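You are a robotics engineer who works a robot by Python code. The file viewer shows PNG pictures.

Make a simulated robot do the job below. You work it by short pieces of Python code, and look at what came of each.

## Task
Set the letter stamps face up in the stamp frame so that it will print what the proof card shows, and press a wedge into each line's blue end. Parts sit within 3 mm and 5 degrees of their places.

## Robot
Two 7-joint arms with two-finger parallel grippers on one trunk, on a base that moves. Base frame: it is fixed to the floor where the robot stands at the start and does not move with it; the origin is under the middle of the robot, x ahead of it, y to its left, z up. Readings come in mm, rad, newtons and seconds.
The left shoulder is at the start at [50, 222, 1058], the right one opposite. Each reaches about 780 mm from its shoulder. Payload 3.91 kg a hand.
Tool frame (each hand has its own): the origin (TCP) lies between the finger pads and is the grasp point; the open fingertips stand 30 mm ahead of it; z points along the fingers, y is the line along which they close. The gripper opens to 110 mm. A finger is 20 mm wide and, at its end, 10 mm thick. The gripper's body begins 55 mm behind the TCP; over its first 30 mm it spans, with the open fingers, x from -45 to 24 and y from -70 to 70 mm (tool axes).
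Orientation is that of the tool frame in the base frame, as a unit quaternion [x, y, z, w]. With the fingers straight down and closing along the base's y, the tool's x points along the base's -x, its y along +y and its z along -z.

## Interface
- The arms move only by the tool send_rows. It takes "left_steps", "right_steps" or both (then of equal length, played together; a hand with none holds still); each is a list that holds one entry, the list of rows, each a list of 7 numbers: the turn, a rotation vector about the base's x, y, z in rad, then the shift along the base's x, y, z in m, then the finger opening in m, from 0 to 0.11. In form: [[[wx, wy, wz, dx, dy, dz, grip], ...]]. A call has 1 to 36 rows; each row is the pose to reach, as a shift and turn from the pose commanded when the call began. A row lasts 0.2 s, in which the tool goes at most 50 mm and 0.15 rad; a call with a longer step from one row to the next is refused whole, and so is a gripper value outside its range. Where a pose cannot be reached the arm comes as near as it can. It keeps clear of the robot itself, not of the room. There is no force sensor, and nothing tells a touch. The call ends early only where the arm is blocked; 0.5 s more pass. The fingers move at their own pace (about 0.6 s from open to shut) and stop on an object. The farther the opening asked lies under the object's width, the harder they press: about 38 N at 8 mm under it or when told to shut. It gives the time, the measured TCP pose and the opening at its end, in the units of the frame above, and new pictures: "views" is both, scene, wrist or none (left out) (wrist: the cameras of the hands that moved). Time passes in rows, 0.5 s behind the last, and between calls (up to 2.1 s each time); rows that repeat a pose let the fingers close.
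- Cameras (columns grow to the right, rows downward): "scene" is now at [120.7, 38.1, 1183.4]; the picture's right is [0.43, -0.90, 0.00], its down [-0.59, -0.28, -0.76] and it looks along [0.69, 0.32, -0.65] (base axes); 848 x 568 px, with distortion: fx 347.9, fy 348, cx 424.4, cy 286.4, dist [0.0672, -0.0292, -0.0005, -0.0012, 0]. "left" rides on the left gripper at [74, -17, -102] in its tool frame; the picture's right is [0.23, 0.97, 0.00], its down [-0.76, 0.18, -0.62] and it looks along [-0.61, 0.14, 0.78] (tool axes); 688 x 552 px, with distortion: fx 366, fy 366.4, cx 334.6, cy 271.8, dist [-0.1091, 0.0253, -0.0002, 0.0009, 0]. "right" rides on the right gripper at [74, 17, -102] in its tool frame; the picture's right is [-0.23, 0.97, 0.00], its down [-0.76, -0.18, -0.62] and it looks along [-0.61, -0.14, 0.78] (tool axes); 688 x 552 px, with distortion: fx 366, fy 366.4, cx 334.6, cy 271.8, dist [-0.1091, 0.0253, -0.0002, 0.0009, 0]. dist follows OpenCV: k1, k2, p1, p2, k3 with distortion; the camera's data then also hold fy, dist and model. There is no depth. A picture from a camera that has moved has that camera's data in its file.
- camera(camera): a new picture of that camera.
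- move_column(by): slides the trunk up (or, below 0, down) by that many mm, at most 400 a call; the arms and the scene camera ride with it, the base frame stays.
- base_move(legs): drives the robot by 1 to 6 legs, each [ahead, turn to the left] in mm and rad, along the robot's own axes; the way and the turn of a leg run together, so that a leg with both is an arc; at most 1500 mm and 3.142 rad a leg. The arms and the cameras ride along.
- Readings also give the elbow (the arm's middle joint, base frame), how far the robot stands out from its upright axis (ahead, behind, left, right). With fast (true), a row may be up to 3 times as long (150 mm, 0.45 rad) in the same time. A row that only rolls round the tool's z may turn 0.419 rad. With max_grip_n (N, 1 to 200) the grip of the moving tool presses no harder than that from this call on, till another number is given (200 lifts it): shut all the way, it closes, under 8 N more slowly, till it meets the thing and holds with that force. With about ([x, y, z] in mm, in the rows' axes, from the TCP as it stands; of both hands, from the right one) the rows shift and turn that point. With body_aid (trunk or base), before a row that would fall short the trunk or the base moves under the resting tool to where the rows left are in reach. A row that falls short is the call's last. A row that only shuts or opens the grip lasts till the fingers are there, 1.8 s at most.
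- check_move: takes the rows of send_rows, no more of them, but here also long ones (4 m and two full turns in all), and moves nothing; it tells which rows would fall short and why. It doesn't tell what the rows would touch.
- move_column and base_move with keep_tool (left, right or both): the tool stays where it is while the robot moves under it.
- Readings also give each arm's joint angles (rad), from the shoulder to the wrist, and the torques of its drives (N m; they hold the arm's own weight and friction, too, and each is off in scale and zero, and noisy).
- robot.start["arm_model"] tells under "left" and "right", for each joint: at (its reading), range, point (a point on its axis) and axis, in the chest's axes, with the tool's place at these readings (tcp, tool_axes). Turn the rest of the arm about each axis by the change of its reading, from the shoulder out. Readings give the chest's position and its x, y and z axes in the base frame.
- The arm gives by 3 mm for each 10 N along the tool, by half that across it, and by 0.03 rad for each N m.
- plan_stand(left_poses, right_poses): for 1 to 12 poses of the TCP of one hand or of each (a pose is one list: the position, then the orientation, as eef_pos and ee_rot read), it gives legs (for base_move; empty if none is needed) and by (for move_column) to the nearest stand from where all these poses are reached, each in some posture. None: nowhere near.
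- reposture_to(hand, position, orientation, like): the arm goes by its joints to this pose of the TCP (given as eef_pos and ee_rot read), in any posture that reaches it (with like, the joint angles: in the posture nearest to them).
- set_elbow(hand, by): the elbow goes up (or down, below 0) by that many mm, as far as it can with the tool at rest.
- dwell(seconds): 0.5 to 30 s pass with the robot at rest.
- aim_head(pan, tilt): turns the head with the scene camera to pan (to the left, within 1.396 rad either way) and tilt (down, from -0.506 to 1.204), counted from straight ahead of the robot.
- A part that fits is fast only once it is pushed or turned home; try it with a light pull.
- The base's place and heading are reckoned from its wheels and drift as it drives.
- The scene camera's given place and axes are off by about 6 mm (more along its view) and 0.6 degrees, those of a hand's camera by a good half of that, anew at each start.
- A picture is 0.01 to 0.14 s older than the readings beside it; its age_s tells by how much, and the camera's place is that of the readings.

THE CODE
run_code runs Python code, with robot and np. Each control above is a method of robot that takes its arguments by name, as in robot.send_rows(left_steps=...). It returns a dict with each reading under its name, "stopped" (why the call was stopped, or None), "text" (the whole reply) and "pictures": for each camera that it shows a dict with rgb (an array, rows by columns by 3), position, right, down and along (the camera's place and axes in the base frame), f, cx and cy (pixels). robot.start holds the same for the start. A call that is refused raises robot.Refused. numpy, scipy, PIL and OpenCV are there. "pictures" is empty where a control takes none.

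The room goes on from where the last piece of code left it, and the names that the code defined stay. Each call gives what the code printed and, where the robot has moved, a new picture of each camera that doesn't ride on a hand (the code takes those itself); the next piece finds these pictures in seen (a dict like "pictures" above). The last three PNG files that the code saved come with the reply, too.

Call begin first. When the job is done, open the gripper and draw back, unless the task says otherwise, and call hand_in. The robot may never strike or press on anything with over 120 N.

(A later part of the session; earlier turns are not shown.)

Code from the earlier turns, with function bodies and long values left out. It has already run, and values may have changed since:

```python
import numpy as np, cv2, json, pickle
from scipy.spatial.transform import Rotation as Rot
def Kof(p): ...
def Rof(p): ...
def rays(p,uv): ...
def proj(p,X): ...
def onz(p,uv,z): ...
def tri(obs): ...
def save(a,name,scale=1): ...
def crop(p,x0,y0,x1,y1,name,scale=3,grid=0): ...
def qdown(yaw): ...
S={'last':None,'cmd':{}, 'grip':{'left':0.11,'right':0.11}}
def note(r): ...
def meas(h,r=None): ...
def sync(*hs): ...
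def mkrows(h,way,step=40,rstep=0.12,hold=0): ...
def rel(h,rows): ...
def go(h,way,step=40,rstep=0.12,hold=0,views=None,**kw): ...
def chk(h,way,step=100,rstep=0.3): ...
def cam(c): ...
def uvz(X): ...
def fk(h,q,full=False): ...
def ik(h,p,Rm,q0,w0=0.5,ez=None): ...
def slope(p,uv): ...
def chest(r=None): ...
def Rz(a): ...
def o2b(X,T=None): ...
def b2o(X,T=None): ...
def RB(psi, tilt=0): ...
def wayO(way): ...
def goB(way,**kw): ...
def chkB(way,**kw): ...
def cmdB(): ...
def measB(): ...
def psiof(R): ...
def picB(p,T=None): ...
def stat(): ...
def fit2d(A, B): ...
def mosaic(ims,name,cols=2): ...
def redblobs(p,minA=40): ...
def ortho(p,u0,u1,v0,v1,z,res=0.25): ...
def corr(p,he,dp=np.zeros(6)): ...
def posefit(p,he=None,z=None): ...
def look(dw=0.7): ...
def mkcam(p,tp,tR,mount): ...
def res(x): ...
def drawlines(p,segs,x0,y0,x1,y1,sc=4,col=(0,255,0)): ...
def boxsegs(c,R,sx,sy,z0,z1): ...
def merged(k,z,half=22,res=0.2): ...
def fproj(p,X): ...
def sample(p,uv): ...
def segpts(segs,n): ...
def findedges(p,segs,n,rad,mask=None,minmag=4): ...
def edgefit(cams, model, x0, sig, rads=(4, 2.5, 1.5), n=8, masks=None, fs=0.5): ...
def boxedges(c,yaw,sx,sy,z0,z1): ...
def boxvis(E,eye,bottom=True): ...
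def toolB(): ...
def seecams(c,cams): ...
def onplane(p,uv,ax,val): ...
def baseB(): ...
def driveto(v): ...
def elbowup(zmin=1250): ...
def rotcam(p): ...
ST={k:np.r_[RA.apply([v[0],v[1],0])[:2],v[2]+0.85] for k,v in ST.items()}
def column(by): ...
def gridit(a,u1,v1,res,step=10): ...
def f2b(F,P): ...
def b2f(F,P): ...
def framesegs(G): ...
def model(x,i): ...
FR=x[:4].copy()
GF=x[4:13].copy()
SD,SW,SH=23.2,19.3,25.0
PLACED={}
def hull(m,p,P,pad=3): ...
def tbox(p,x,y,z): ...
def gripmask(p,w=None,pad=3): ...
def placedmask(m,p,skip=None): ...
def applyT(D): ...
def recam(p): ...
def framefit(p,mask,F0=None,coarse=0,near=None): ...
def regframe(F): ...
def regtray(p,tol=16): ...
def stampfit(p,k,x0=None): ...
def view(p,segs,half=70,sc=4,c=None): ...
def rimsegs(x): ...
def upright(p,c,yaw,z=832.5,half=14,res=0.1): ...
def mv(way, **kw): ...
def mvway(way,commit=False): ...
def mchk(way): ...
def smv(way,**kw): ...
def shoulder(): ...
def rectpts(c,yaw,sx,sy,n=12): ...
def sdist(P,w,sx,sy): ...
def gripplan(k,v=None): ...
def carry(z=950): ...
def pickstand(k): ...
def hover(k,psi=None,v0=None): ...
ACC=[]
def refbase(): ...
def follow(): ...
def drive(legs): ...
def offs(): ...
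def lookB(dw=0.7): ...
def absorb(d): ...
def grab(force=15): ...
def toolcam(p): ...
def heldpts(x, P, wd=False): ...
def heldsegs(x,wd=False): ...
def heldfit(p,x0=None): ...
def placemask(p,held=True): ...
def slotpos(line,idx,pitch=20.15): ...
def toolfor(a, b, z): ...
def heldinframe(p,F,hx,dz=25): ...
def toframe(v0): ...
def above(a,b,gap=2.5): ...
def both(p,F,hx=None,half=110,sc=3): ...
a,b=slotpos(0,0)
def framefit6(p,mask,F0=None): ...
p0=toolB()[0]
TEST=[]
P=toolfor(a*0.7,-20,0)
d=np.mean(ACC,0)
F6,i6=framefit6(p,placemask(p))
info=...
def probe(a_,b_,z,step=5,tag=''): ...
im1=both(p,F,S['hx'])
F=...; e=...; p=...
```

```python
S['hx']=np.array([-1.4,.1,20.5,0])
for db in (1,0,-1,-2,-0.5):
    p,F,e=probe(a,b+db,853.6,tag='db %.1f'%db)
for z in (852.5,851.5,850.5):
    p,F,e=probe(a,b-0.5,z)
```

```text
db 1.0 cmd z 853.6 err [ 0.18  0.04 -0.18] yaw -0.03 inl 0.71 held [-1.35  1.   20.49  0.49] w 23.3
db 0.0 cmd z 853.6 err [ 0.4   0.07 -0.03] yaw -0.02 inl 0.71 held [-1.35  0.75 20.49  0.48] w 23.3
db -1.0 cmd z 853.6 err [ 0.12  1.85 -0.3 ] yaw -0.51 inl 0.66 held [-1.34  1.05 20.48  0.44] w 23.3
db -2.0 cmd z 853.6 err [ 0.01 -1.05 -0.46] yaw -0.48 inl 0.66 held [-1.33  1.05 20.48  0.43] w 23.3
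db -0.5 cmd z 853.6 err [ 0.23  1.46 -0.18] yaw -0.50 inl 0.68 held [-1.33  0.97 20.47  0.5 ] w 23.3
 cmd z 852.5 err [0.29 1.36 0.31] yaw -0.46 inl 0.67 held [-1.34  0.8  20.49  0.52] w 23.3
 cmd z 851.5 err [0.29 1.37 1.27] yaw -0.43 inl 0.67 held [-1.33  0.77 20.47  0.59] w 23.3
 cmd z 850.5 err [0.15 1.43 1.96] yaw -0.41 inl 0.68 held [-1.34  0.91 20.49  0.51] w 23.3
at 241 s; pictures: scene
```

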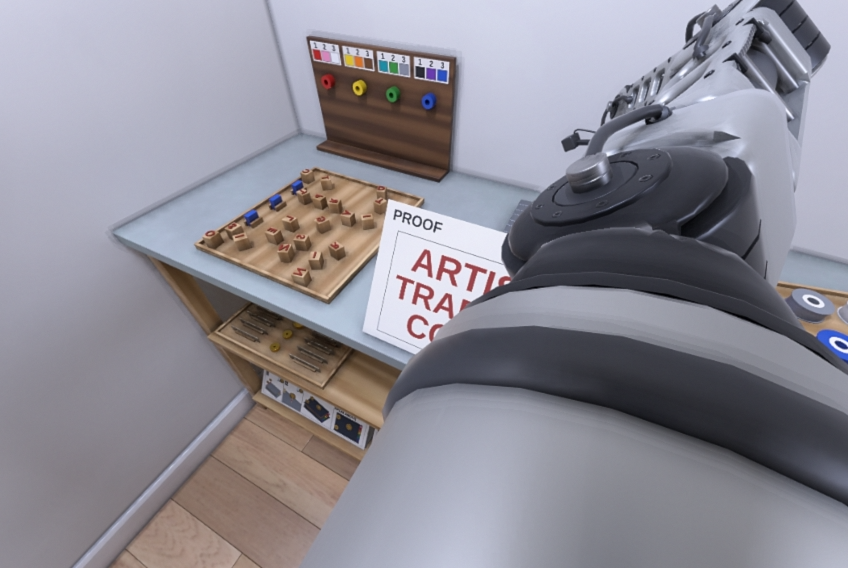

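```python
lib11=r'''
def release(a,b,key):
    mv([(None,None,0.032)],hold=1); p0=toolB()[0]
    mv([([p0[0],p0[1],875],None,None,8)])
    PLACED[key]=(S['held'],a,b); S['held']=None
def partfit(p,F,key,mask):
    nm,a,b=PLACED[key]; wd=nm[0]=='W'; dims=(23.7,11.8) if wd else (SD,SW); zt=14.0
    m=placedmask(mask.copy(),p,skip=key) if False else mask
    f=lambda x,i: f2b(F,boxedges(x[:2],x[2],*dims,0,x[3])[:4])
    x,info=edgefit([p],f,[a,b,0,zt],[1,2,1,.05],rads=(3,2,1.5),n=10,masks=[m])
    return x,info,f(x,0)
def inspect(keys,z=905,w=0.08):
    nm,a,b=PLACED[keys[-1]]; P=f2b(FR,[min(a,30)-8,b-38,0]); p0=toolB()[0]
    smv([([p0[0],p0[1],890],None),([P[0],P[1],z],-90+FR[2],w)])
    p=lookB(); F,info=framefit(p,placemask(p,False)); out=[]; m=gripmask(p)
    for k in keys:
        x,i2,sg=partfit(p,F,k,m); out.append(sg); print(PLACED[k][0],k,'off nominal',x[:2]-slotpos(*k),'yaw %.1f'%x[2],'inl %.2f'%i2['inl'])
    S['insp']=(p,F)
    return view(p,np.concatenate(out),90,4,c=fproj(p,out[-1]).mean((0,1))+[0,30])
'''
open('lib11.py','w').write(lib11); exec(lib11)
mv([(toolfor(a,b-0.5,852.3),None)])
release(a,b,(0,0)); im=inspect([(0,0)]); save(im,'a.png'); save(S['insp'][0]['rgb'],'b.png'); print(S['insp'][1]-FR)
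```

```text
A2 (0, 0) off nominal [-0.15 -0.06] yaw -0.2 inl 0.95
[ 0.41 -0.21  0.07  0.86]
at 246 s; pictures: scene, a.png, b.png
```

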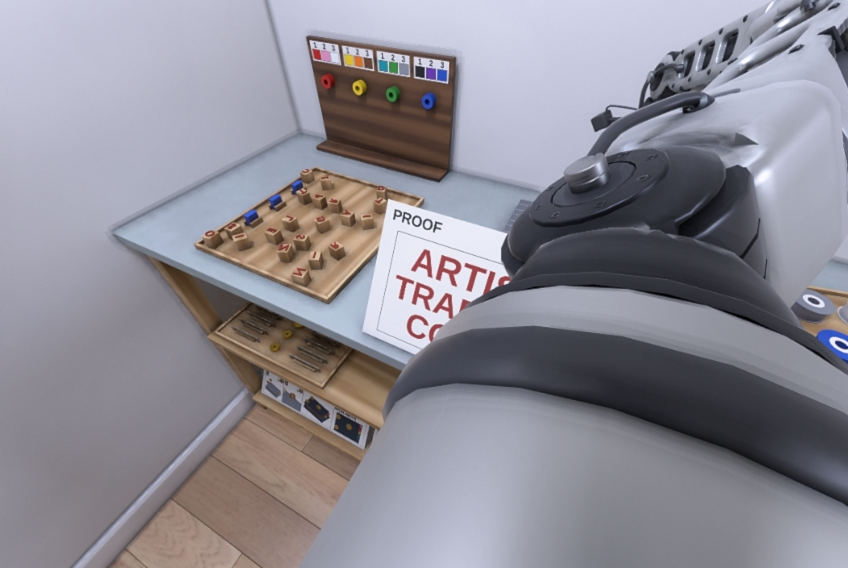

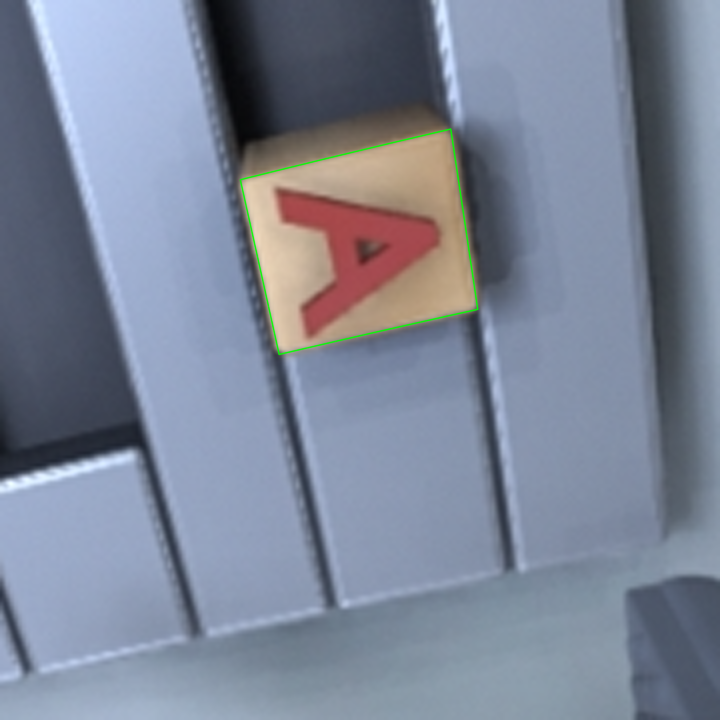

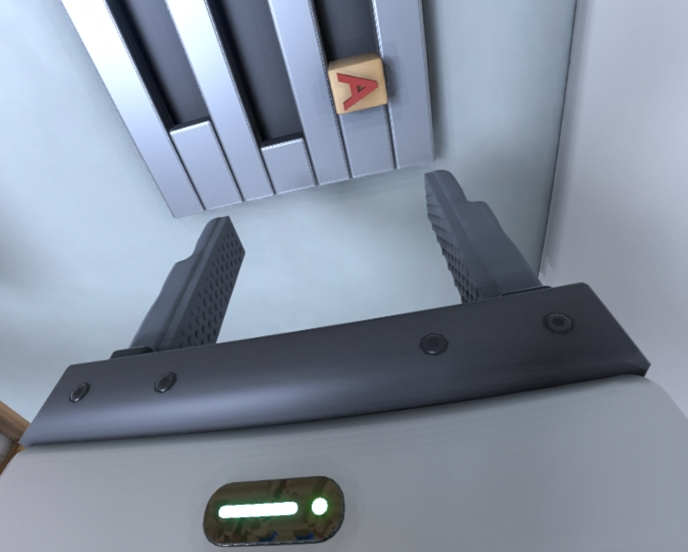

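```python
lib12=r'''
def chestpose():
    L=S['last']; ax=L['chest axes'][0]; return np.array([L['chest position'][0],L['chest position'][1],np.arctan2(ax[1],ax[0])])
def baseB():
    b=chestpose(); p=o2b([b[0],b[1],0]); return np.array([p[0],p[1],b[2]-S['T'][0]])
def stat():
    L=S['last']; p,R=measB(); b=baseB()
    print('tcp',p,'psi %.1f'%psiof(R),'w',L['right_width'],'q',np.array(L['right_joint angles']),'elbow',o2b(L['right_elbow']).round(),'base',b[:2].round(),'hd %.1f'%np.degrees(b[2]),'chest z',L['chest position'][2])
def shift(d):
    c,C=S['cmd']['right']; S['cmd']['right']=(c+d[:3],Rot.from_rotvec(np.radians(d[3:]))*C)
def drive(legs):
    b0=chestpose()
    r=note(robot.base_move(legs=[[float(a),float(b)] for a,b in legs])); st=r.get('stopped')
    note(robot.dwell(seconds=1.5)); b1=chestpose(); D=Rz(b1[2]-b0[2])
    p,R=S['cmd']['right']; S['cmd']['right']=(D.apply(p-[b0[0],b0[1],0])+[b1[0],b1[1],0],D*R); S['DP']=D.apply(S['DP'])
    e=offs(); print('drive',np.array(legs).ravel(),'offs',e); shift(e*[.7,.7,.15,.5,.5,.5]); ACC.clear()
    if st: print(r['text']); raise RuntimeError('base stopped')
    return r
U0=67
def trim():
    e=offs(); shift(e*[0,0,0,.3,.3,0])
def heldfit(p,x0=None):
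    wd=S['held'][0]=='W'; t=toolcam(p); z=20. if wd else 20.5
    x,info=edgefit([t],lambda x,i:heldsegs([x[0],0.1,z,x[1]],wd)[:2 if wd else 3],[(-5 if wd else -2) if x0 is None else x0[0],0],[2,.5],rads=(4,2.5,1.5),n=12)
    return np.array([x[0],0.1,z,x[1]]),info
def above(a,b,gap=2.5,zlow=867.5):
    ps=-90+FR[2]
    P=f2b(FR,[a*0.6,np.clip(b,-10,30),0]); smv([([P[0],P[1],935],ps)]); elbowup(1170)
    p=lookB(); trim(); p=recam(p); F,info=framefit(p,placemask(p),coarse=15); print('frame',F-FR,'n',info['n'],'inl %.2f'%info['inl'])
    if info['inl']<0.75 or info['n']<40: save(drawlines(p,f2b(F,framesegs(GF)),100,0,600,350,2),'a.png'); raise RuntimeError('frame fit')
    regframe(F); shift(np.array([0,0,-(F[3]-FR[3]+0.25)*0.7,0,0,0])); hx,info=heldfit(p); S['hx']=hx; print('held',hx,'inl %.2f'%info['inl'])
    if abs(hx[3])>2.5 or info['inl']<0.6: save(both(p,F,hx),'a.png'); raise RuntimeError('held fit')
    smv([(toolfor(a,b+gap,895),ps),(toolfor(a,b+gap,885),ps,None,10)])
    for it in range(5):
        if it:
            if it>1: mv([(toolfor(a,b+gap,zlow+8),ps,None,10)])
            mv([(toolfor(a,b+gap,zlow),ps,None,6)])
        p=lookB(); F,info=framefit(p,placemask(p))
        e=heldinframe(p,F,hx)-[a,b+gap,0]; print('  err',e,'yaw %.2f'%(F[2]-FR[2]),'n',info['n'],'inl %.2f'%info['inl'])
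        if info['inl']<0.55 or np.linalg.norm(e[:2])>3: save(both(p,F,hx),'a.png'); raise RuntimeError('frame fit near')
        if it and abs(e[0])<0.22 and abs(e[1])<1.6: break
        applyT(np.r_[0,Rz(np.radians(FR[2])).apply([e[0]*(1 if it==0 else .7),e[1]*(.7 if it==0 else .3),0])[:2]])
    else: save(both(p,F,hx),'a.png'); raise RuntimeError('no convergence')
    S['F']=F; S['e']=e; return both(p,F,hx)
def probe(a_,b_,z,step=5,tag=''):
    mv([(toolfor(a_,b_,z),None,None,step)]); p=lookB(); F,info=framefit(p,placemask(p))
    e=heldinframe(p,F,S['hx'])-[a_,b_,z-S['hx'][2]-25-FR[3]]; hx=heldfit(p,S['hx'])[0]
    print('  ',tag,'z',z,'err',e,'inl %.2f'%info['inl'],'held',hx[[0,3]],'w',S['last']['right_width']); return p,F,e,hx
def setin(key,gap=2.5,over=0.9):
    a,b=slotpos(*key)
    for z in (860.5,853.8):
        p,F,e,hx=probe(a,b+gap,z,4)
        if e[2]>1.3 or abs(hx[0]-S['hx'][0])>1.0:
            save(both(p,F,hx),'a.png'); mv([(toolfor(a,b+gap,870),None,None,6)]); raise RuntimeError('caught on the way in')
    mv([(toolfor(a,b-over,853.8),None,None,1.5)],hold=1)
    p,F,e,hx=probe(a,b-over*0.6,852.0,2,'seat')
    release(a,b,key)
def fetch(k,psi=None,v0=None):
    p0=toolB()[0]; smv([([p0[0],p0[1],950],None,0.07),(carry(),-90)]); elbowup(1220)
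    im=hover(k,psi,v0); p=grab()
    return [im,view(p,np.zeros((0,2,3)),70,4,c=(330,215))]
def bring(key):
    a,b=slotpos(*key); toframe(FR[1]+b-50-45); im=above(a,b); stat(); return im
'''
open('lib12.py','w').write(lib12); exec(lib12)
ims=fetch('R2'); mosaic(ims,'a.png')
```

```text
drive [  0.     0.03 201.24   0.  ] offs [-0.95 -1.4   0.   -0.23 -0.12 -0.07]
reg (array([0.  , 4.13, 0.78]), 9, array([ 4.52, -0.85]), 0.3781527344034561)
R2 seen off by [ 0.46 -0.32 -0.39] {'n': 55, 'of': 60, 'med': 0.27376705581241084, 'inl': 0.8545454545454545}
plan [538.4   65.45] 34 0.0 2.0 5.0
tcp [536.99  66.26 894.1 ] psi 165.1 w 39.9 q [-0.14  2.3  -0.74  2.1  -1.02  0.55  1.82] elbow [ 517.  -95. 1323.] base [  71. -199.] hd 91.8 chest z 1138.5
width 23.2 23.2
at 264 s; pictures: scene, a.png
```

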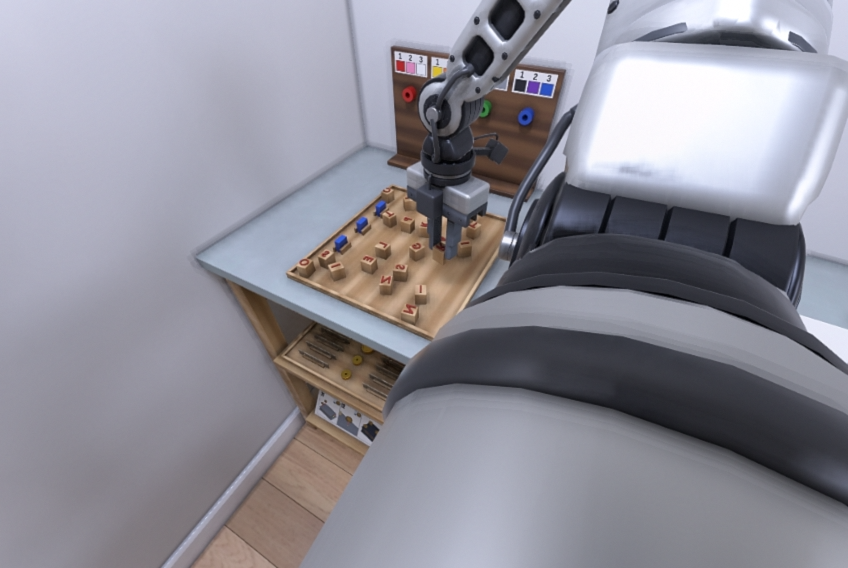

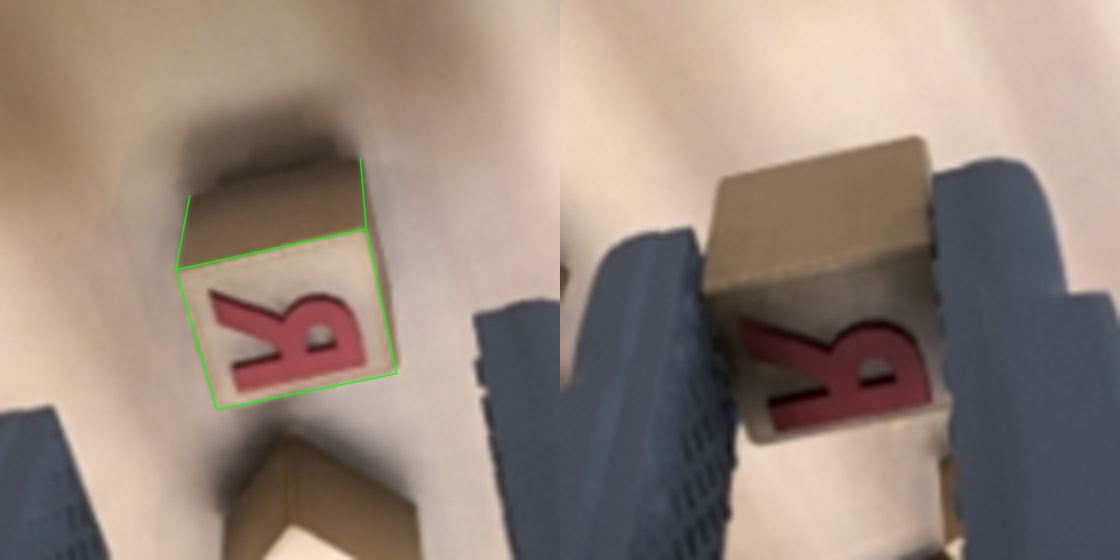

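```python
lib13=r'''
def hover(k,psi=None,v0=None):
    driveto(pickstand(k) if v0 is None else v0)
    x=ST[k]; ps=x[2]-90; ps=(ps+290)%360-290 if psi is None else psi
    c,w,s_,off,cl=gripplan(k); p0=toolB()[0]
    way=[([700,70,950],None,0.07)] if p0[1]<60 and x[0]<690 else []
    smv(way+[([c[0],c[1],945],ps,0.07)],rstep=0.14,max_grip_n=200); elbowup(1200)
    p=lookB(); trim(); p=recam(p); r=regtray(p); print('reg',r)
    if r is None: save(p['rgb'],'a.png'); raise RuntimeError('no registration')
    applyT(r[0]); smv([([c[0],c[1],893],ps,w/1000)],max_grip_n=200)
    p=lookB(); y,info,sg=stampfit(p,k); print(k,'seen off by',y-x,info)
    if np.linalg.norm((y-x)[:2])>3 or abs(y[2]-x[2])>4 or info['inl']<0.55: save(view(p,sg),'a.png'); raise RuntimeError('doubtful fit')
    applyT(np.r_[0,(x-y)[:2]]); S['pick']=(k,c,ps+(y[2]-x[2])*0.6,w); print('plan',c,w,s_,off,round(cl,1)); stat()
    if abs(S['last']['right_width']-w)>0.8: raise RuntimeError('opening')
    return view(p,sg)
'''
open('lib13.py','w').write(lib13); exec(lib13)
im=bring((0,1)); setin((0,1)); im2=inspect([(0,0),(0,1)]); save(im,'a.png'); save(im2,'b.png')
```

```text
drive [   0.     -0.04 -222.27    0.  ] offs [-0.92 -1.32  0.3  -0.07 -0.09 -0.01]
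frame [ 1.67 -3.95 -0.18  0.04] n 168 inl 0.92
held [-3.08  0.1  20.5   2.03] inl 0.67
  err [-0.53  0.74 20.96] yaw -0.03 n 138 inl 0.80
  err [0.29 0.42 4.07] yaw 0.07 n 132 inl 0.73
  err [-0.02  0.46  3.74] yaw 0.08 n 130 inl 0.77
tcp [ 843.58 -318.78  868.1 ] psi -88.7 w 23.2 q [ 0.71  1.74 -1.59  0.71 -0.78  1.16 -1.23] elbow [ 583. -397. 1160.] base [  66. -422.] hd 89.3 chest z 1138.4
    z 860.5 err [-0.01  0.31 -0.09] inl 0.70 held [-2.55  0.33] w 23.2
    z 853.8 err [-0.18  0.22  0.14] inl 0.73 held [-2.59 -0.31] w 23.2
   seat z 852.0 err [-0.61  0.53  0.4 ] inl 0.66 held [-2.51  0.69] w 23.2
A2 (0, 0) off nominal [-0.15 -0.27] yaw -0.3 inl 0.95
R2 (0, 1) off nominal [-0.35 -0.37] yaw 0.2 inl 0.85
at 288 s; pictures: scene, a.png, b.png
```

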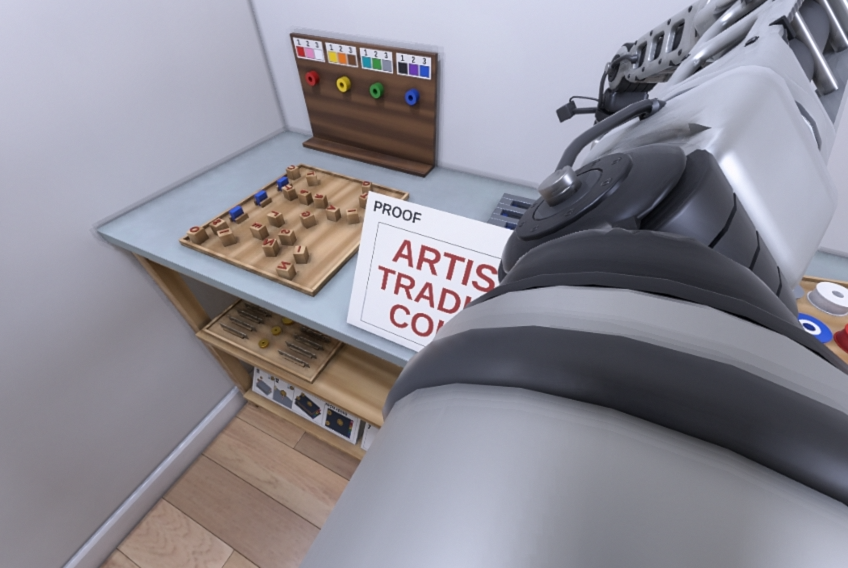

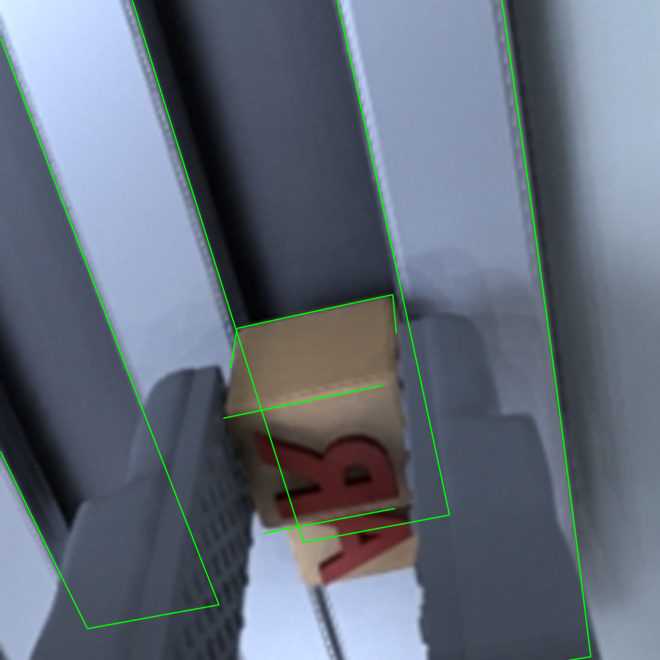

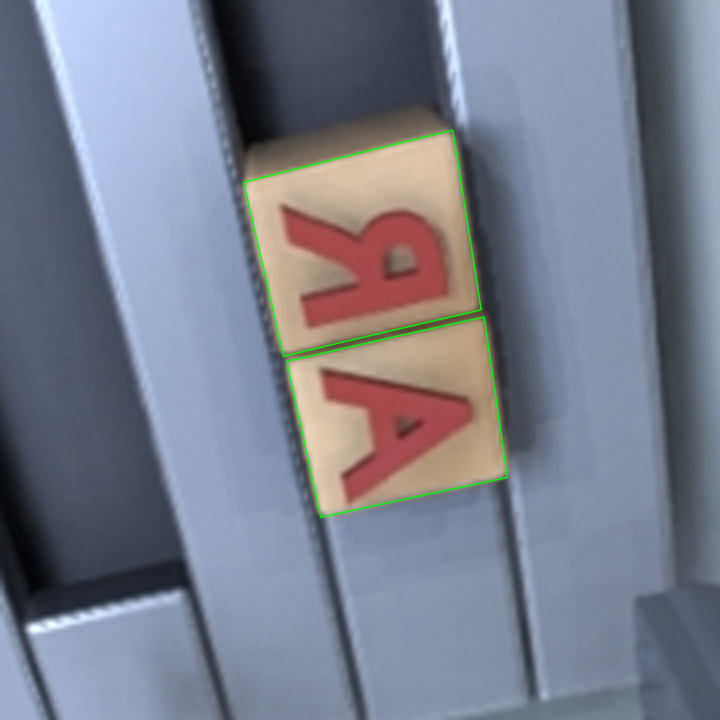

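```python
def heldfit(p,x0=None):
    wd=S['held'][0]=='W'; t=toolcam(p); z=20. if wd else 20.5
    x,info=edgefit([t],lambda x,i:heldsegs([x[0],0.1,z,x[1]],wd)[:2 if wd else 3],[(-5 if wd else -2) if x0 is None else x0[0],0],[2,.2],rads=(4,2.5,2),n=12,fs=1.0)
    info['inl']=float(info['med']<0.9)
    return np.array([x[0],0.1,z,x[1]]),info
def fit(a,n=560): return cv2.resize(a,(n,n),interpolation=cv2.INTER_AREA)
def cycle(k,key,name='a.png',psi=None,v0=None):
    print('=====',k,key)
    ims=fetch(k,psi,v0); ims.append(bring(key)); setin(key)
    ims.append(inspect([(key[0],i) for i in range(max(0,key[1]-2),key[1]+1)]))
    mosaic([fit(a,380) for a in ims],name,4)
cycle('T3',(0,2))
```

```text
===== T3 (0, 2)
drive [505.31   0.  ] offs [ 0.93  1.4   2.2  -0.07 -0.09 -0.18]
reg (array([ 0.01, -1.02, -1.67]), 5, array([ 0.42, -5.88]), 0.1790624389913685)
T3 seen off by [-0.64  0.24  0.05] {'n': 55, 'of': 60, 'med': 0.17945473198400247, 'inl': 0.9818181818181818}
plan [730.48 243.16] 34 0.0 2.0 5.0
tcp [730.84 240.82 893.9 ] psi -136.8 w 33.5 q [ 0.28  2.1  -1.24  1.53 -0.81  0.83  0.04] elbow [ 565.   91. 1265.] base [74. 84.] hd 89.0 chest z 1135.8
width 23.0 23.0
drive [-485.    0.] offs [-2.27 -1.75  1.    0.18 -0.14 -0.09]
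frame [ 2.7  -0.33  0.05 -0.57] n 166 inl 0.90
held [-2.75  0.1  20.5   1.63] inl 1.00
  err [ 0.03  1.04 21.3 ] yaw -0.48 n 156 inl 0.86
  err [0.21 0.01 3.14] yaw -0.48 n 150 inl 0.77
tcp [ 842.41 -298.96  868.3 ] psi -88.6 w 23.0 q [ 0.61  1.74 -1.53  0.72 -0.72  1.15 -1.26] elbow [ 582. -377. 1162.] base [  64. -399.] hd 88.9 chest z 1135.7
    z 860.5 err [ 0.15  0.02 -0.16] inl 0.77 held [-2.33  0.09] w 23.0
    z 853.8 err [-0.41 -0.42 -0.69] inl 0.74 held [-2.29  0.28] w 23.0
   seat z 852.0 err [-0.4   0.84  1.16] inl 0.75 held [-2.23  0.28] w 23.0
A2 (0, 0) off nominal [-0.07  0.02] yaw -0.2 inl 0.93
R2 (0, 1) off nominal [-0.33 -0.26] yaw 0.1 inl 0.75
T3 (0, 2) off nominal [-0.33 -0.14] yaw 0.5 inl 0.88
at 325 s; pictures: scene, a.png
```

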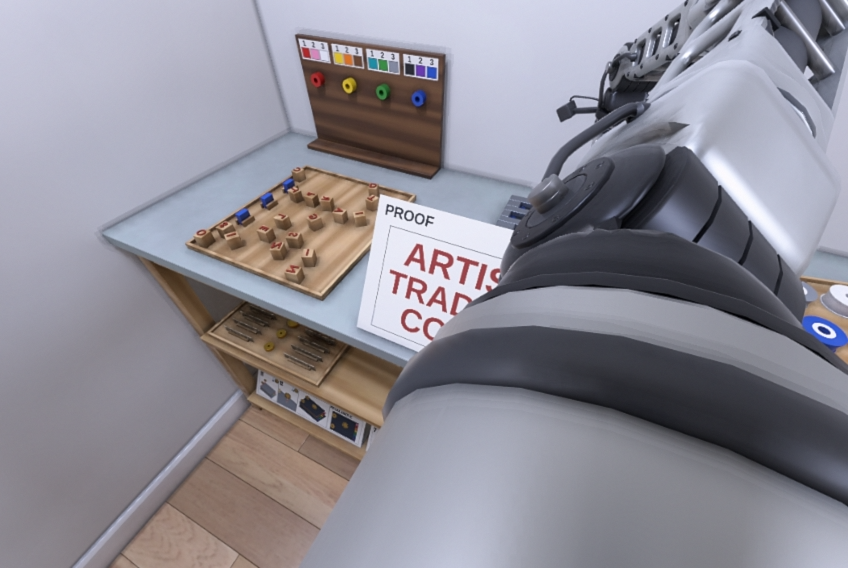

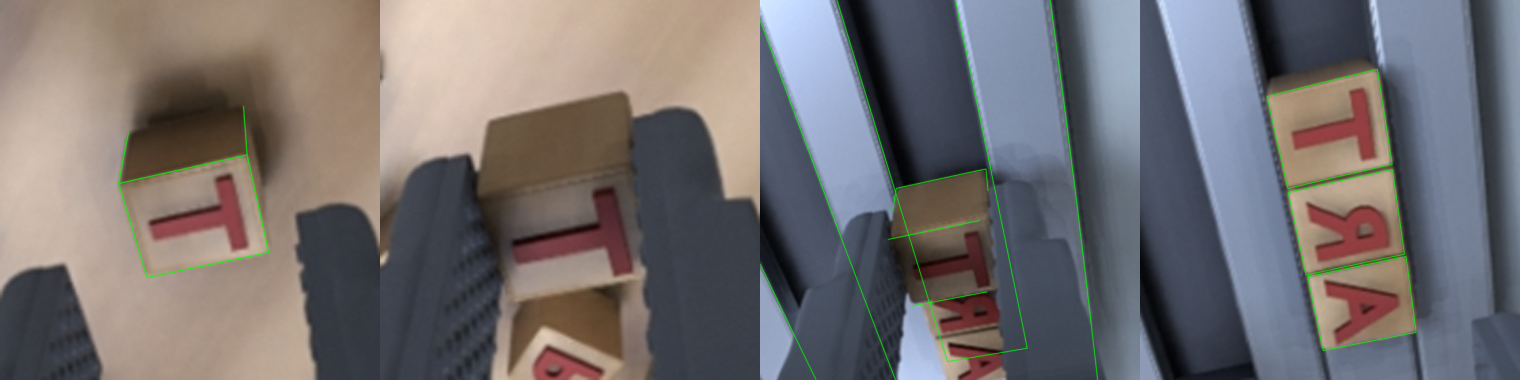

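```python
src=lib12[lib12.index('def above'):lib12.index('def probe')]
src=src.replace("        applyT(np.r_[0,Rz","        if it==0 and abs(F[2]-FR[2])>0.2: ps+=0.7*(F[2]-FR[2])\n        applyT(np.r_[0,Rz")
exec(src); ABOVE_SRC=src
U0=65
def driveto(v):
    b=baseB(); d=v-b[1]
    if abs(d)<15: return
    want=np.pi/2-np.clip((U0-b[0])/d,-0.025,0.025); legs=[]
    if abs(b[0]+d*np.cos(b[2])-U0)>5 and abs(want-b[2])>0.008: legs.append([0,want-b[2]])
    return drive(legs+[[d,0]])
print(gripplan('I3'))
cycle('I3',(0,3))
```

```text
(array([644.18,  67.96]), 32, np.float64(0.5), 1.0, np.float64(3.5))
===== I3 (0, 3)
drive [229.11   0.  ] offs [ 0.53 -0.93  1.3   0.18 -0.14  0.1 ]
reg (array([ 0.  ,  2.86, -4.5 ]), 9, array([ 3.03, -5.15]), 0.35204317746166847)
I3 seen off by [ 0.4  -0.07  1.44] {'n': 59, 'of': 60, 'med': 0.16047116415199902, 'inl': 0.9152542372881356}
plan [644.18  67.96] 32 0.5 1.0 3.5
tcp [644.18  66.84 894.  ] psi -138.9 w 32.4 q [-0.07  2.17 -0.84  1.77 -0.86  0.71  0.43] elbow [ 547. -110. 1291.] base [  71. -173.] hd 88.9 chest z 1137.9
width 23.3 23.3
drive [-208.76    0.  ] offs [ 0.97 -0.6   0.3   0.07  0.09 -0.06]
frame [ 4.62 -1.13 -0.16 -1.15] n 169 inl 0.92
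held [-2.1   0.1  20.5   1.34] inl 1.00
  err [-0.74  1.36 20.28] yaw -0.10 n 157 inl 0.85
  err [-0.21  0.93  3.07] yaw -0.09 n 150 inl 0.86
tcp [ 841.06 -278.06  868.1 ] psi -88.6 w 23.3 q [ 0.56  1.75 -1.51  0.72 -0.7   1.14 -1.26] elbow [ 584. -353. 1161.] base [  63. -378.] hd 89.0 chest z 1136.2
    z 860.5 err [-0.29  0.75 -0.9 ] inl 0.86 held [-1.69 -0.03] w 23.3
    z 853.8 err [-0.35  0.84 -0.63] inl 0.87 held [-1.67  0.18] w 23.3
   seat z 852.0 err [-0.63  0.64  1.14] inl 0.85 held [-1.59  0.19] w 23.3
R2 (0, 1) off nominal [-0.23 -0.06] yaw -0.8 inl 0.78
T3 (0, 2) off nominal [-0.21  0.12] yaw -0.8 inl 0.75
I3 (0, 3) off nominal [-0.22 -0.16] yaw 0.4 inl 0.90
at 360 s; pictures: scene, a.png
```

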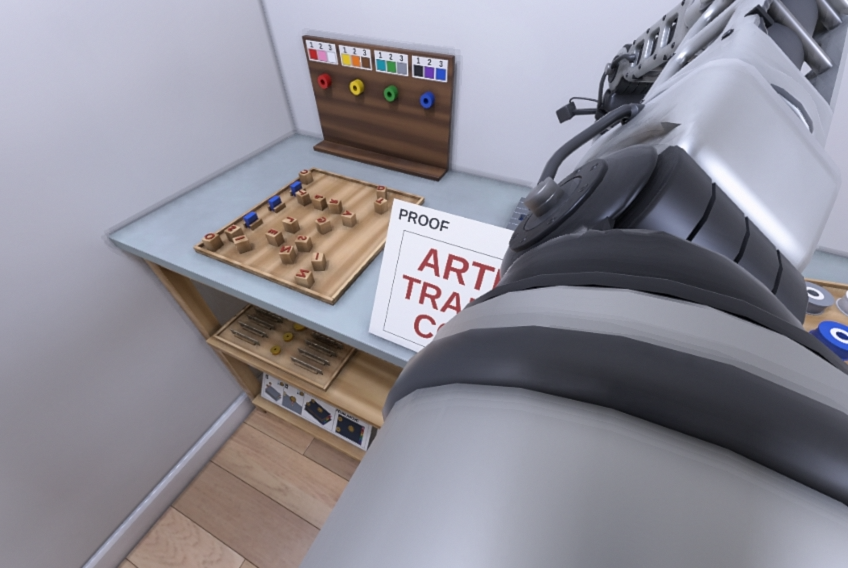

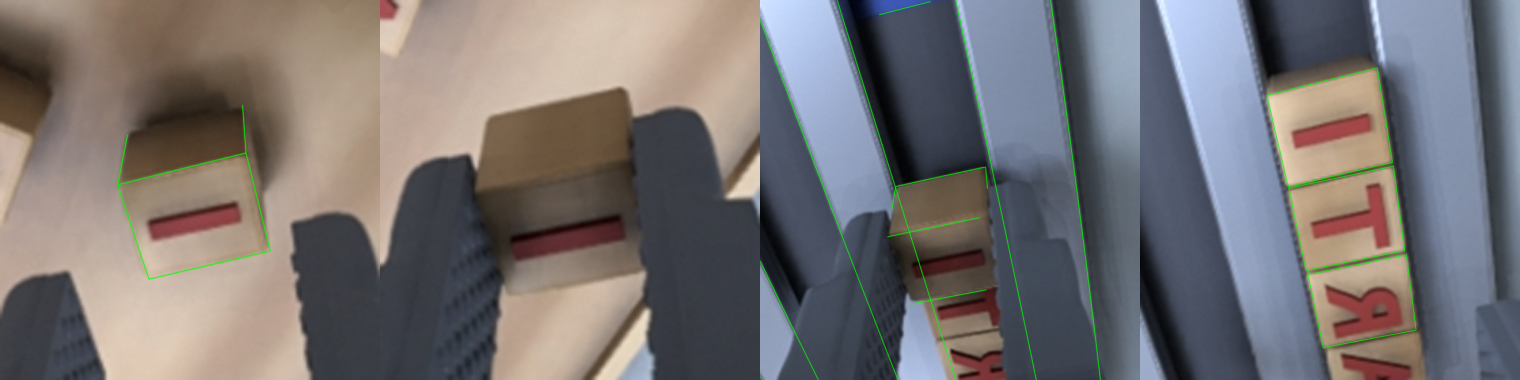

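```python
p0=toolB()[0]; smv([([p0[0],p0[1],950],None,0.07),(carry(),-90)]); elbowup(1220)
im=hover('S2'); k,c,ps,w=S['pick']
def letterview(k):
    k_,c,ps,w=S['pick']; xd=RB(ps).apply([1,0,0]); yd=RB(ps).apply([0,1,0])
    mv([(np.r_[ST[k][:2],880]-xd*45-yd*14,ps,0.034)]); p=lookB(); y=stampfit(p,k)[0]
    a=upright(p,y,y[2],832.6,11,0.04); mv([([c[0],c[1],893],ps,w/1000)])
    f=a.astype(float); m=((f[...,0]-f[...,1])/(f[...,0]+f[...,1]+10))>0.24
    ys,xs=np.nonzero(m); mid=(ys.min()+ys.max())//2; h=ys.max()-ys.min()
    top=xs[ys<mid-h*0.12]; bot=xs[ys>mid+h*0.12]; print('top width',np.ptp(top)*0.04,'bottom width',np.ptp(bot)*0.04,'areas',len(top),len(bot))
    return np.hstack([a,a[::-1,::-1]])
save(letterview('S2'),'a.png')
```

```text
drive [178.03   0.  ] offs [-2.19  0.18 -0.2  -0.09  0.07 -0.1 ]
reg (array([ 0.01,  3.06, -0.17]), 8, array([ 4.58, -4.11]), 0.29157068740797054)
S2 seen off by [ 0.66  0.43 -0.6 ] {'n': 57, 'of': 60, 'med': 0.13856743529687668, 'inl': 0.8771929824561403}
plan [523.86 139.97] 34 0.0 2.0 5.0
tcp [521.14 138.8  893.6 ] psi 17.8 w 34.2 q [-0.36  1.85 -0.03  1.88 -1.42  1.12 -1.59] elbow [ 581. -115. 1207.] base [  70. -198.] hd 88.4 chest z 1136.1
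top width 9.16 bottom width 9.52 areas 22613 23230
at 375 s; pictures: scene, a.png
```

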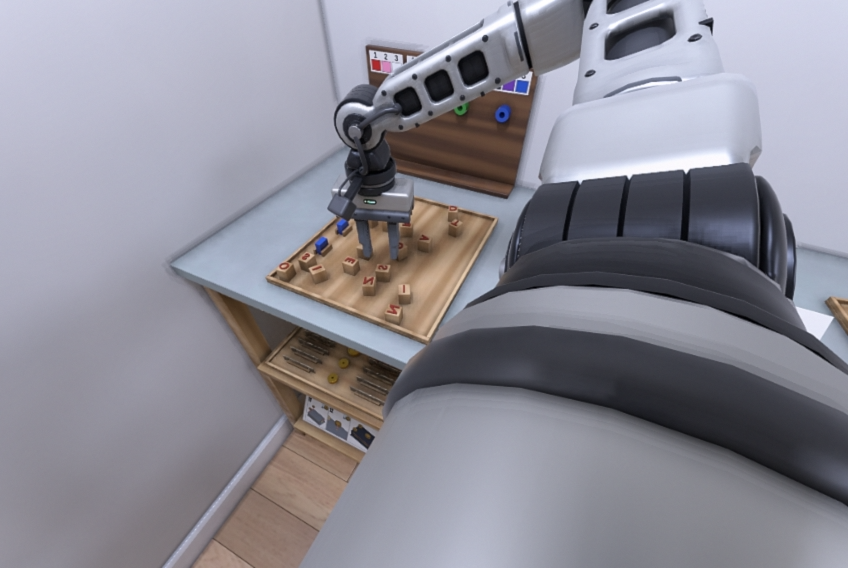

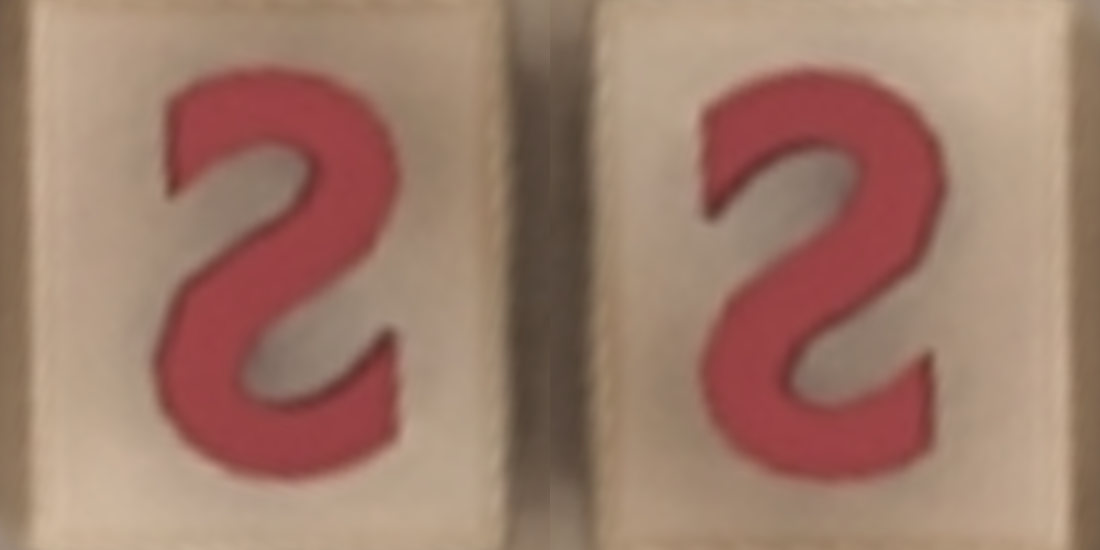

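```python
def finish(key,ims,name='a.png'):
    p=grab(); ims=ims+[view(p,np.zeros((0,2,3)),70,4,c=(330,215))]; ims.append(bring(key)); setin(key)
    ims.append(inspect([(key[0],i) for i in range(max(0,key[1]-2),key[1]+1)]))
    mosaic([fit(a,380) for a in ims],name,4)
im=hover('S2',v0=baseB()[1]); finish((0,4),[im])
```

```text
reg (array([-0.  ,  1.32, -0.77]), 9, array([1.01, 0.1 ]), 0.23232022280105416)
S2 seen off by [ 0.02 -0.06 -0.8 ] {'n': 57, 'of': 60, 'med': 0.26105394877787375, 'inl': 0.8596491228070176}
plan [523.86 139.97] 34 0.0 2.0 5.0
tcp [523.8  138.38 893.3 ] psi 17.8 w 34.4 q [-0.33  1.84 -0.05  1.89 -1.43  1.12 -1.59] elbow [ 581. -120. 1202.] base [  71. -199.] hd 88.5 chest z 1135.8
width 23.3 23.3
drive [-161.89    0.  ] offs [ 1.95 -0.25 -0.2   0.02 -0.16  0.03]
frame [-0.07 -4.13 -0.41 -0.25] n 160 inl 0.87
held [-2.21  0.1  20.5   1.5 ] inl 1.00
  err [ 0.22  1.1  20.12] yaw -0.33 n 141 inl 0.89
  err [-0.79  0.53  3.25] yaw 0.02 n 134 inl 0.84
  err [-0.67  0.6   3.05] yaw 0.03 n 134 inl 0.86
  err [0.42 0.09 2.47] yaw 0.03 n 136 inl 0.87
  err [-0.15 -0.45  2.94] yaw 0.02 n 136 inl 0.85
tcp [ 842.32 -260.26  868.1 ] psi -89.0 w 23.3 q [ 0.44  1.75 -1.43  0.73 -0.65  1.13 -1.26] elbow [ 584. -335. 1165.] base [  64. -361.] hd 88.8 chest z 1136.3
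    z 860.5 err [ 0.06 -0.06 -0.85] inl 0.85 held [-1.69 -0.01] w 23.3
    z 853.8 err [-0.03  0.01 -0.89] inl 0.85 held [-1.77  0.2 ] w 23.3
   seat z 852.0 err [0.01 0.2  0.63] inl 0.83 held [-1.71  0.2 ] w 23.3
T3 (0, 2) off nominal [-0.14  0.58] yaw 0.5 inl 0.62
I3 (0, 3) off nominal [-0.12 -0.43] yaw 0.1 inl 0.75
S2 (0, 4) off nominal [ 0.55 -0.46] yaw 0.1 inl 0.75
at 411 s; pictures: scene, a.png
```

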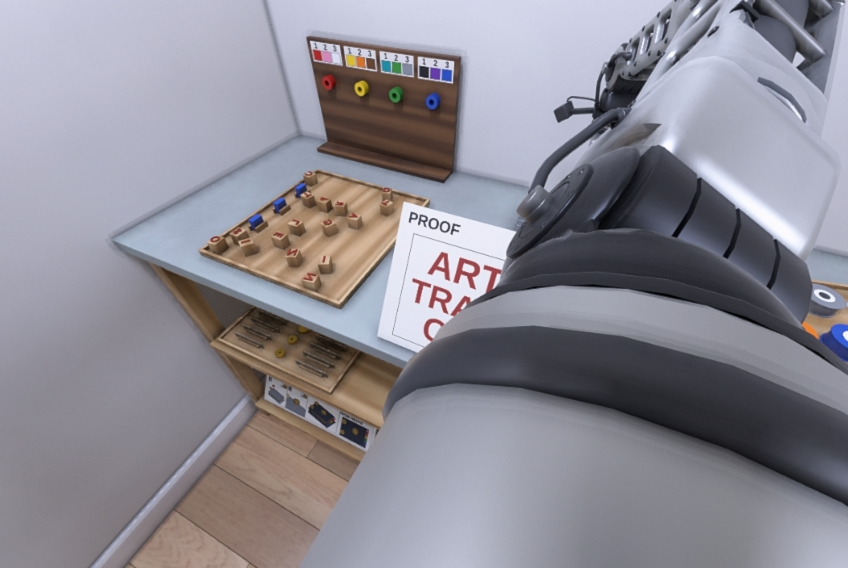

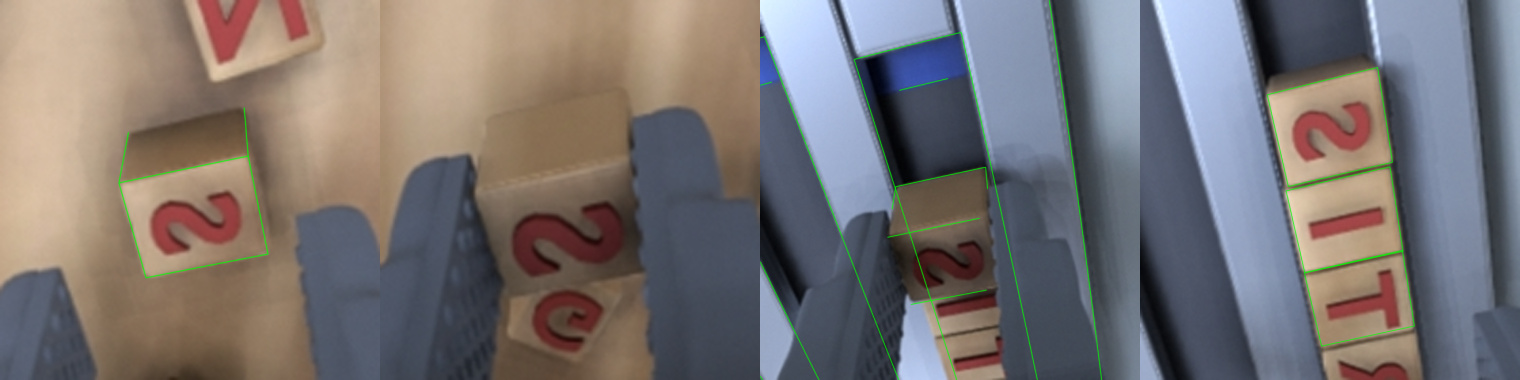

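```python
ABOVE_SRC=ABOVE_SRC.replace('range(5)','range(9)'); exec(ABOVE_SRC)
cycle('T2',(0,5),v0=-20)
```

```text
===== T2 (0, 5)
drive [  0.     0.02 341.5    0.  ] offs [-1.15  0.57 -0.7   0.02 -0.16 -0.05]
Traceback (most recent call last):
  File "code52", line 3, in <module>
    cycle('T2',(0,5),v0=-20)
    ~~~~~^^^^^^^^^^^^^^^^^^^
  File "code48", line 10, in cycle
    ims=fetch(k,psi,v0); ims.append(bring(key)); setin(key)
RuntimeError: right hand would fall short: row 17, 18 (row 17: joint 7 at its end (1 is at the shoulder); short by 1.0 mm and 0.663 rad; another posture of the arm reaches the last pose; with body_aid the robot looks for a place from which the rows are in reach)
at 417 s; pictures: scene
```

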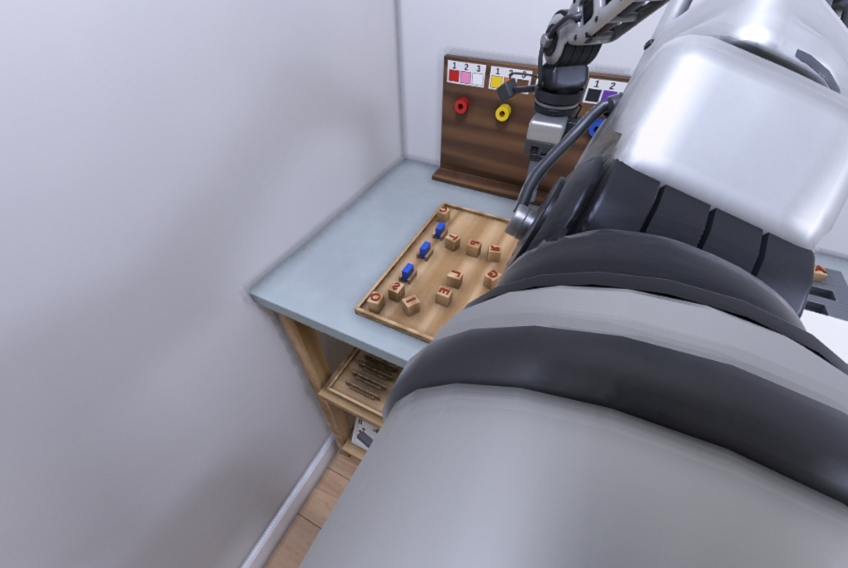

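```python
stat(); print(S['psi']); print(S['last']['text'])
c=gripplan('T2')[0]
for ps in (-240,-260,-270,-284,40,60,76): print(ps,mchk([([c[0],c[1],945],ps)])[:150])
```

```text
tcp [739.65 133.65 949.3 ] psi -89.2 w 70.8 q [ 0.26  2.2  -1.21  1.47 -0.68  0.95 -0.91] elbow [ 540.   -9. 1290.] base [ 67. -23.] hd 89.7 chest z 1135.8
-90
time_s: 416.7
left_eef_pos: [-364.2, 50.3, 497.4]
left_ee_rot: [0.741, -0.653, -0.11, 0.109]
left_width: 109.9
left_joint angles: [-0.452, 0.358, -0.005, 1.311, 0.01, -0.813, 0.003]
left_joint torques: [0.35, 4.11, 1.56, 2.91, -0.27, 0.05, -0.03]
left_elbow: [-219.5, -136.5, 878.6]
right_eef_pos: [678.6, 349.4, 949.3]
right_ee_rot: [0.592, 0.806, 0.001, 0.001]
right_width: 70.8
right_joint angles: [0.258, 2.203, -1.211, 1.468, -0.682, 0.951, -0.908]
right_joint torques: [1.21, 13.53, 2.72, -3.22, 0.02, -0.06, 0.06]
right_elbow: [527.6, 155.5, 1289.9]
trunk travel left (down, up): [-378.0, 104.0]
robot x, y, heading: [81.3, 5.2, 1.855]
stands out: [293.0, 293.0, 486.0, 728.0]
chest position: [78.6, 7.2, 1135.8]
chest axes: [[-0.2806, 0.9598, 0.0], [-0.9598, -0.2806, 0.0], [0.0, 0.0, 1.0]]
head pan, tilt: [-1.098, 0.801]
-240 every row is in reach
-260 every row is in reach
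-270 right hand would fall short: row 16 (row 16: joint 7 at its end (1 is at the shoulder); short by 1.0 mm and 0.733 rad; another posture of the arm reac
-284 right hand would fall short: row 17, 18 (row 17: joint 7 at its end (1 is at the shoulder); short by 1.0 mm and 0.663 rad; another posture of the arm 
40 every row is in reach
60 right hand would fall short: row 14 (row 14: joint 7 at its end (1 is at the shoulder); short by 6.0 mm and 0.192 rad; another posture of the arm reac
76 right hand would fall short: row 14, 15, 16 (row 14: joint 7 at its end (1 is at the shoulder); short by 3.0 mm and 0.105 rad; another posture of the
at 417 s; pictures: scene
```

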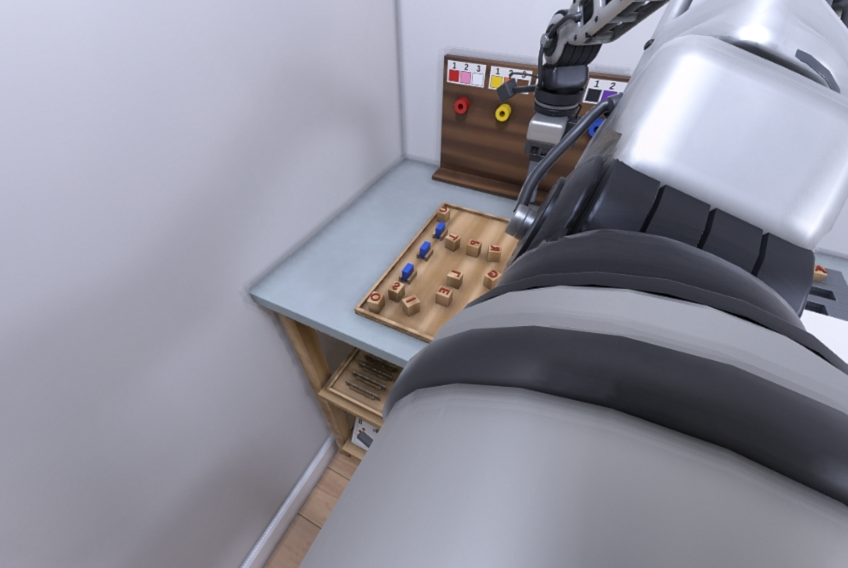

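```python
def smv(way,**kw):
    # legs of at most 120 degrees, grouped so that no call turns more than 150
    legs=[]; psi=S['psi']; p=toolB()[0]
    for w in way:
        w=list(w)+[None]*(4-len(w)); q=p if w[0] is None else np.array(w[0],float); ps=psi if w[1] is None else w[1]
        n=int(abs(ps-psi)//120)+1
        legs+=[[p+(q-p)*i/n,psi+(ps-psi)*i/n,w[2],w[3]] for i in range(1,n+1)]; p,psi=q,ps
    while legs:
        n=1
        while n<len(legs) and abs(legs[n][1]-S['psi'])<150: n+=1
        part,legs=legs[:n],legs[n:]; t=mchk(part)
        if not t.startswith('every'): raise RuntimeError(t)
        r=mv(part,**kw)
    return r
im=hover('T2',v0=baseB()[1]); finish((0,5),[im])
```

```text
reg (array([0.01, 1.07, 2.41]), 6, array([ 2.06, -2.07]), 0.12120580231412816)
T2 seen off by [-0.5  -0.95 -1.63] {'n': 55, 'of': 60, 'med': 0.3500737691083914, 'inl': 0.7818181818181819}
plan [705.58  72.98] 34 0.0 2.0 5.0
tcp [706.4   72.47 892.7 ] psi 76.3 w 33.7 q [-0.43  2.31 -1.35  1.68  0.45  0.63  1.59] elbow [ 525.  105. 1304.] base [ 68. -20.] hd 89.3 chest z 1135.8
width 23.4 23.4
drive [-320.38    0.  ] offs [-0.64 -2.2  -1.   -0.07 -0.09 -0.21]
frame [ 0.49 -4.26 -0.66  0.8 ] n 151 inl 0.87
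held [-2.68  0.1  20.5   1.07] inl 1.00
  err [-0.3  -0.54 20.59] yaw 0.17 n 122 inl 0.85
  err [-0.18  0.15  3.32] yaw 0.22 n 103 inl 0.87
tcp [ 840.42 -239.04  868.7 ] psi -88.7 w 23.4 q [ 0.45  1.75 -1.5   0.72 -0.59  1.12 -1.29] elbow [ 584. -306. 1167.] base [  65. -343.] hd 90.1 chest z 1136.6
    z 860.5 err [-0.42  0.24 -0.15] inl 0.89 held [-2.48  0.52] w 23.4
    z 853.8 err [-0.27 -0.05 -0.48] inl 0.84 held [-2.47  0.25] w 23.4
   seat z 852.0 err [-0.4   0.07  0.5 ] inl 0.85 held [-2.41  0.32] w 23.4
I3 (0, 3) off nominal [-0.47 -0.29] yaw -0.4 inl 0.75
S2 (0, 4) off nominal [ 0.29 -0.44] yaw -0.9 inl 0.80
T2 (0, 5) off nominal [-0.04 -0.39] yaw -0.2 inl 0.93
at 456 s; pictures: scene, a.png
```

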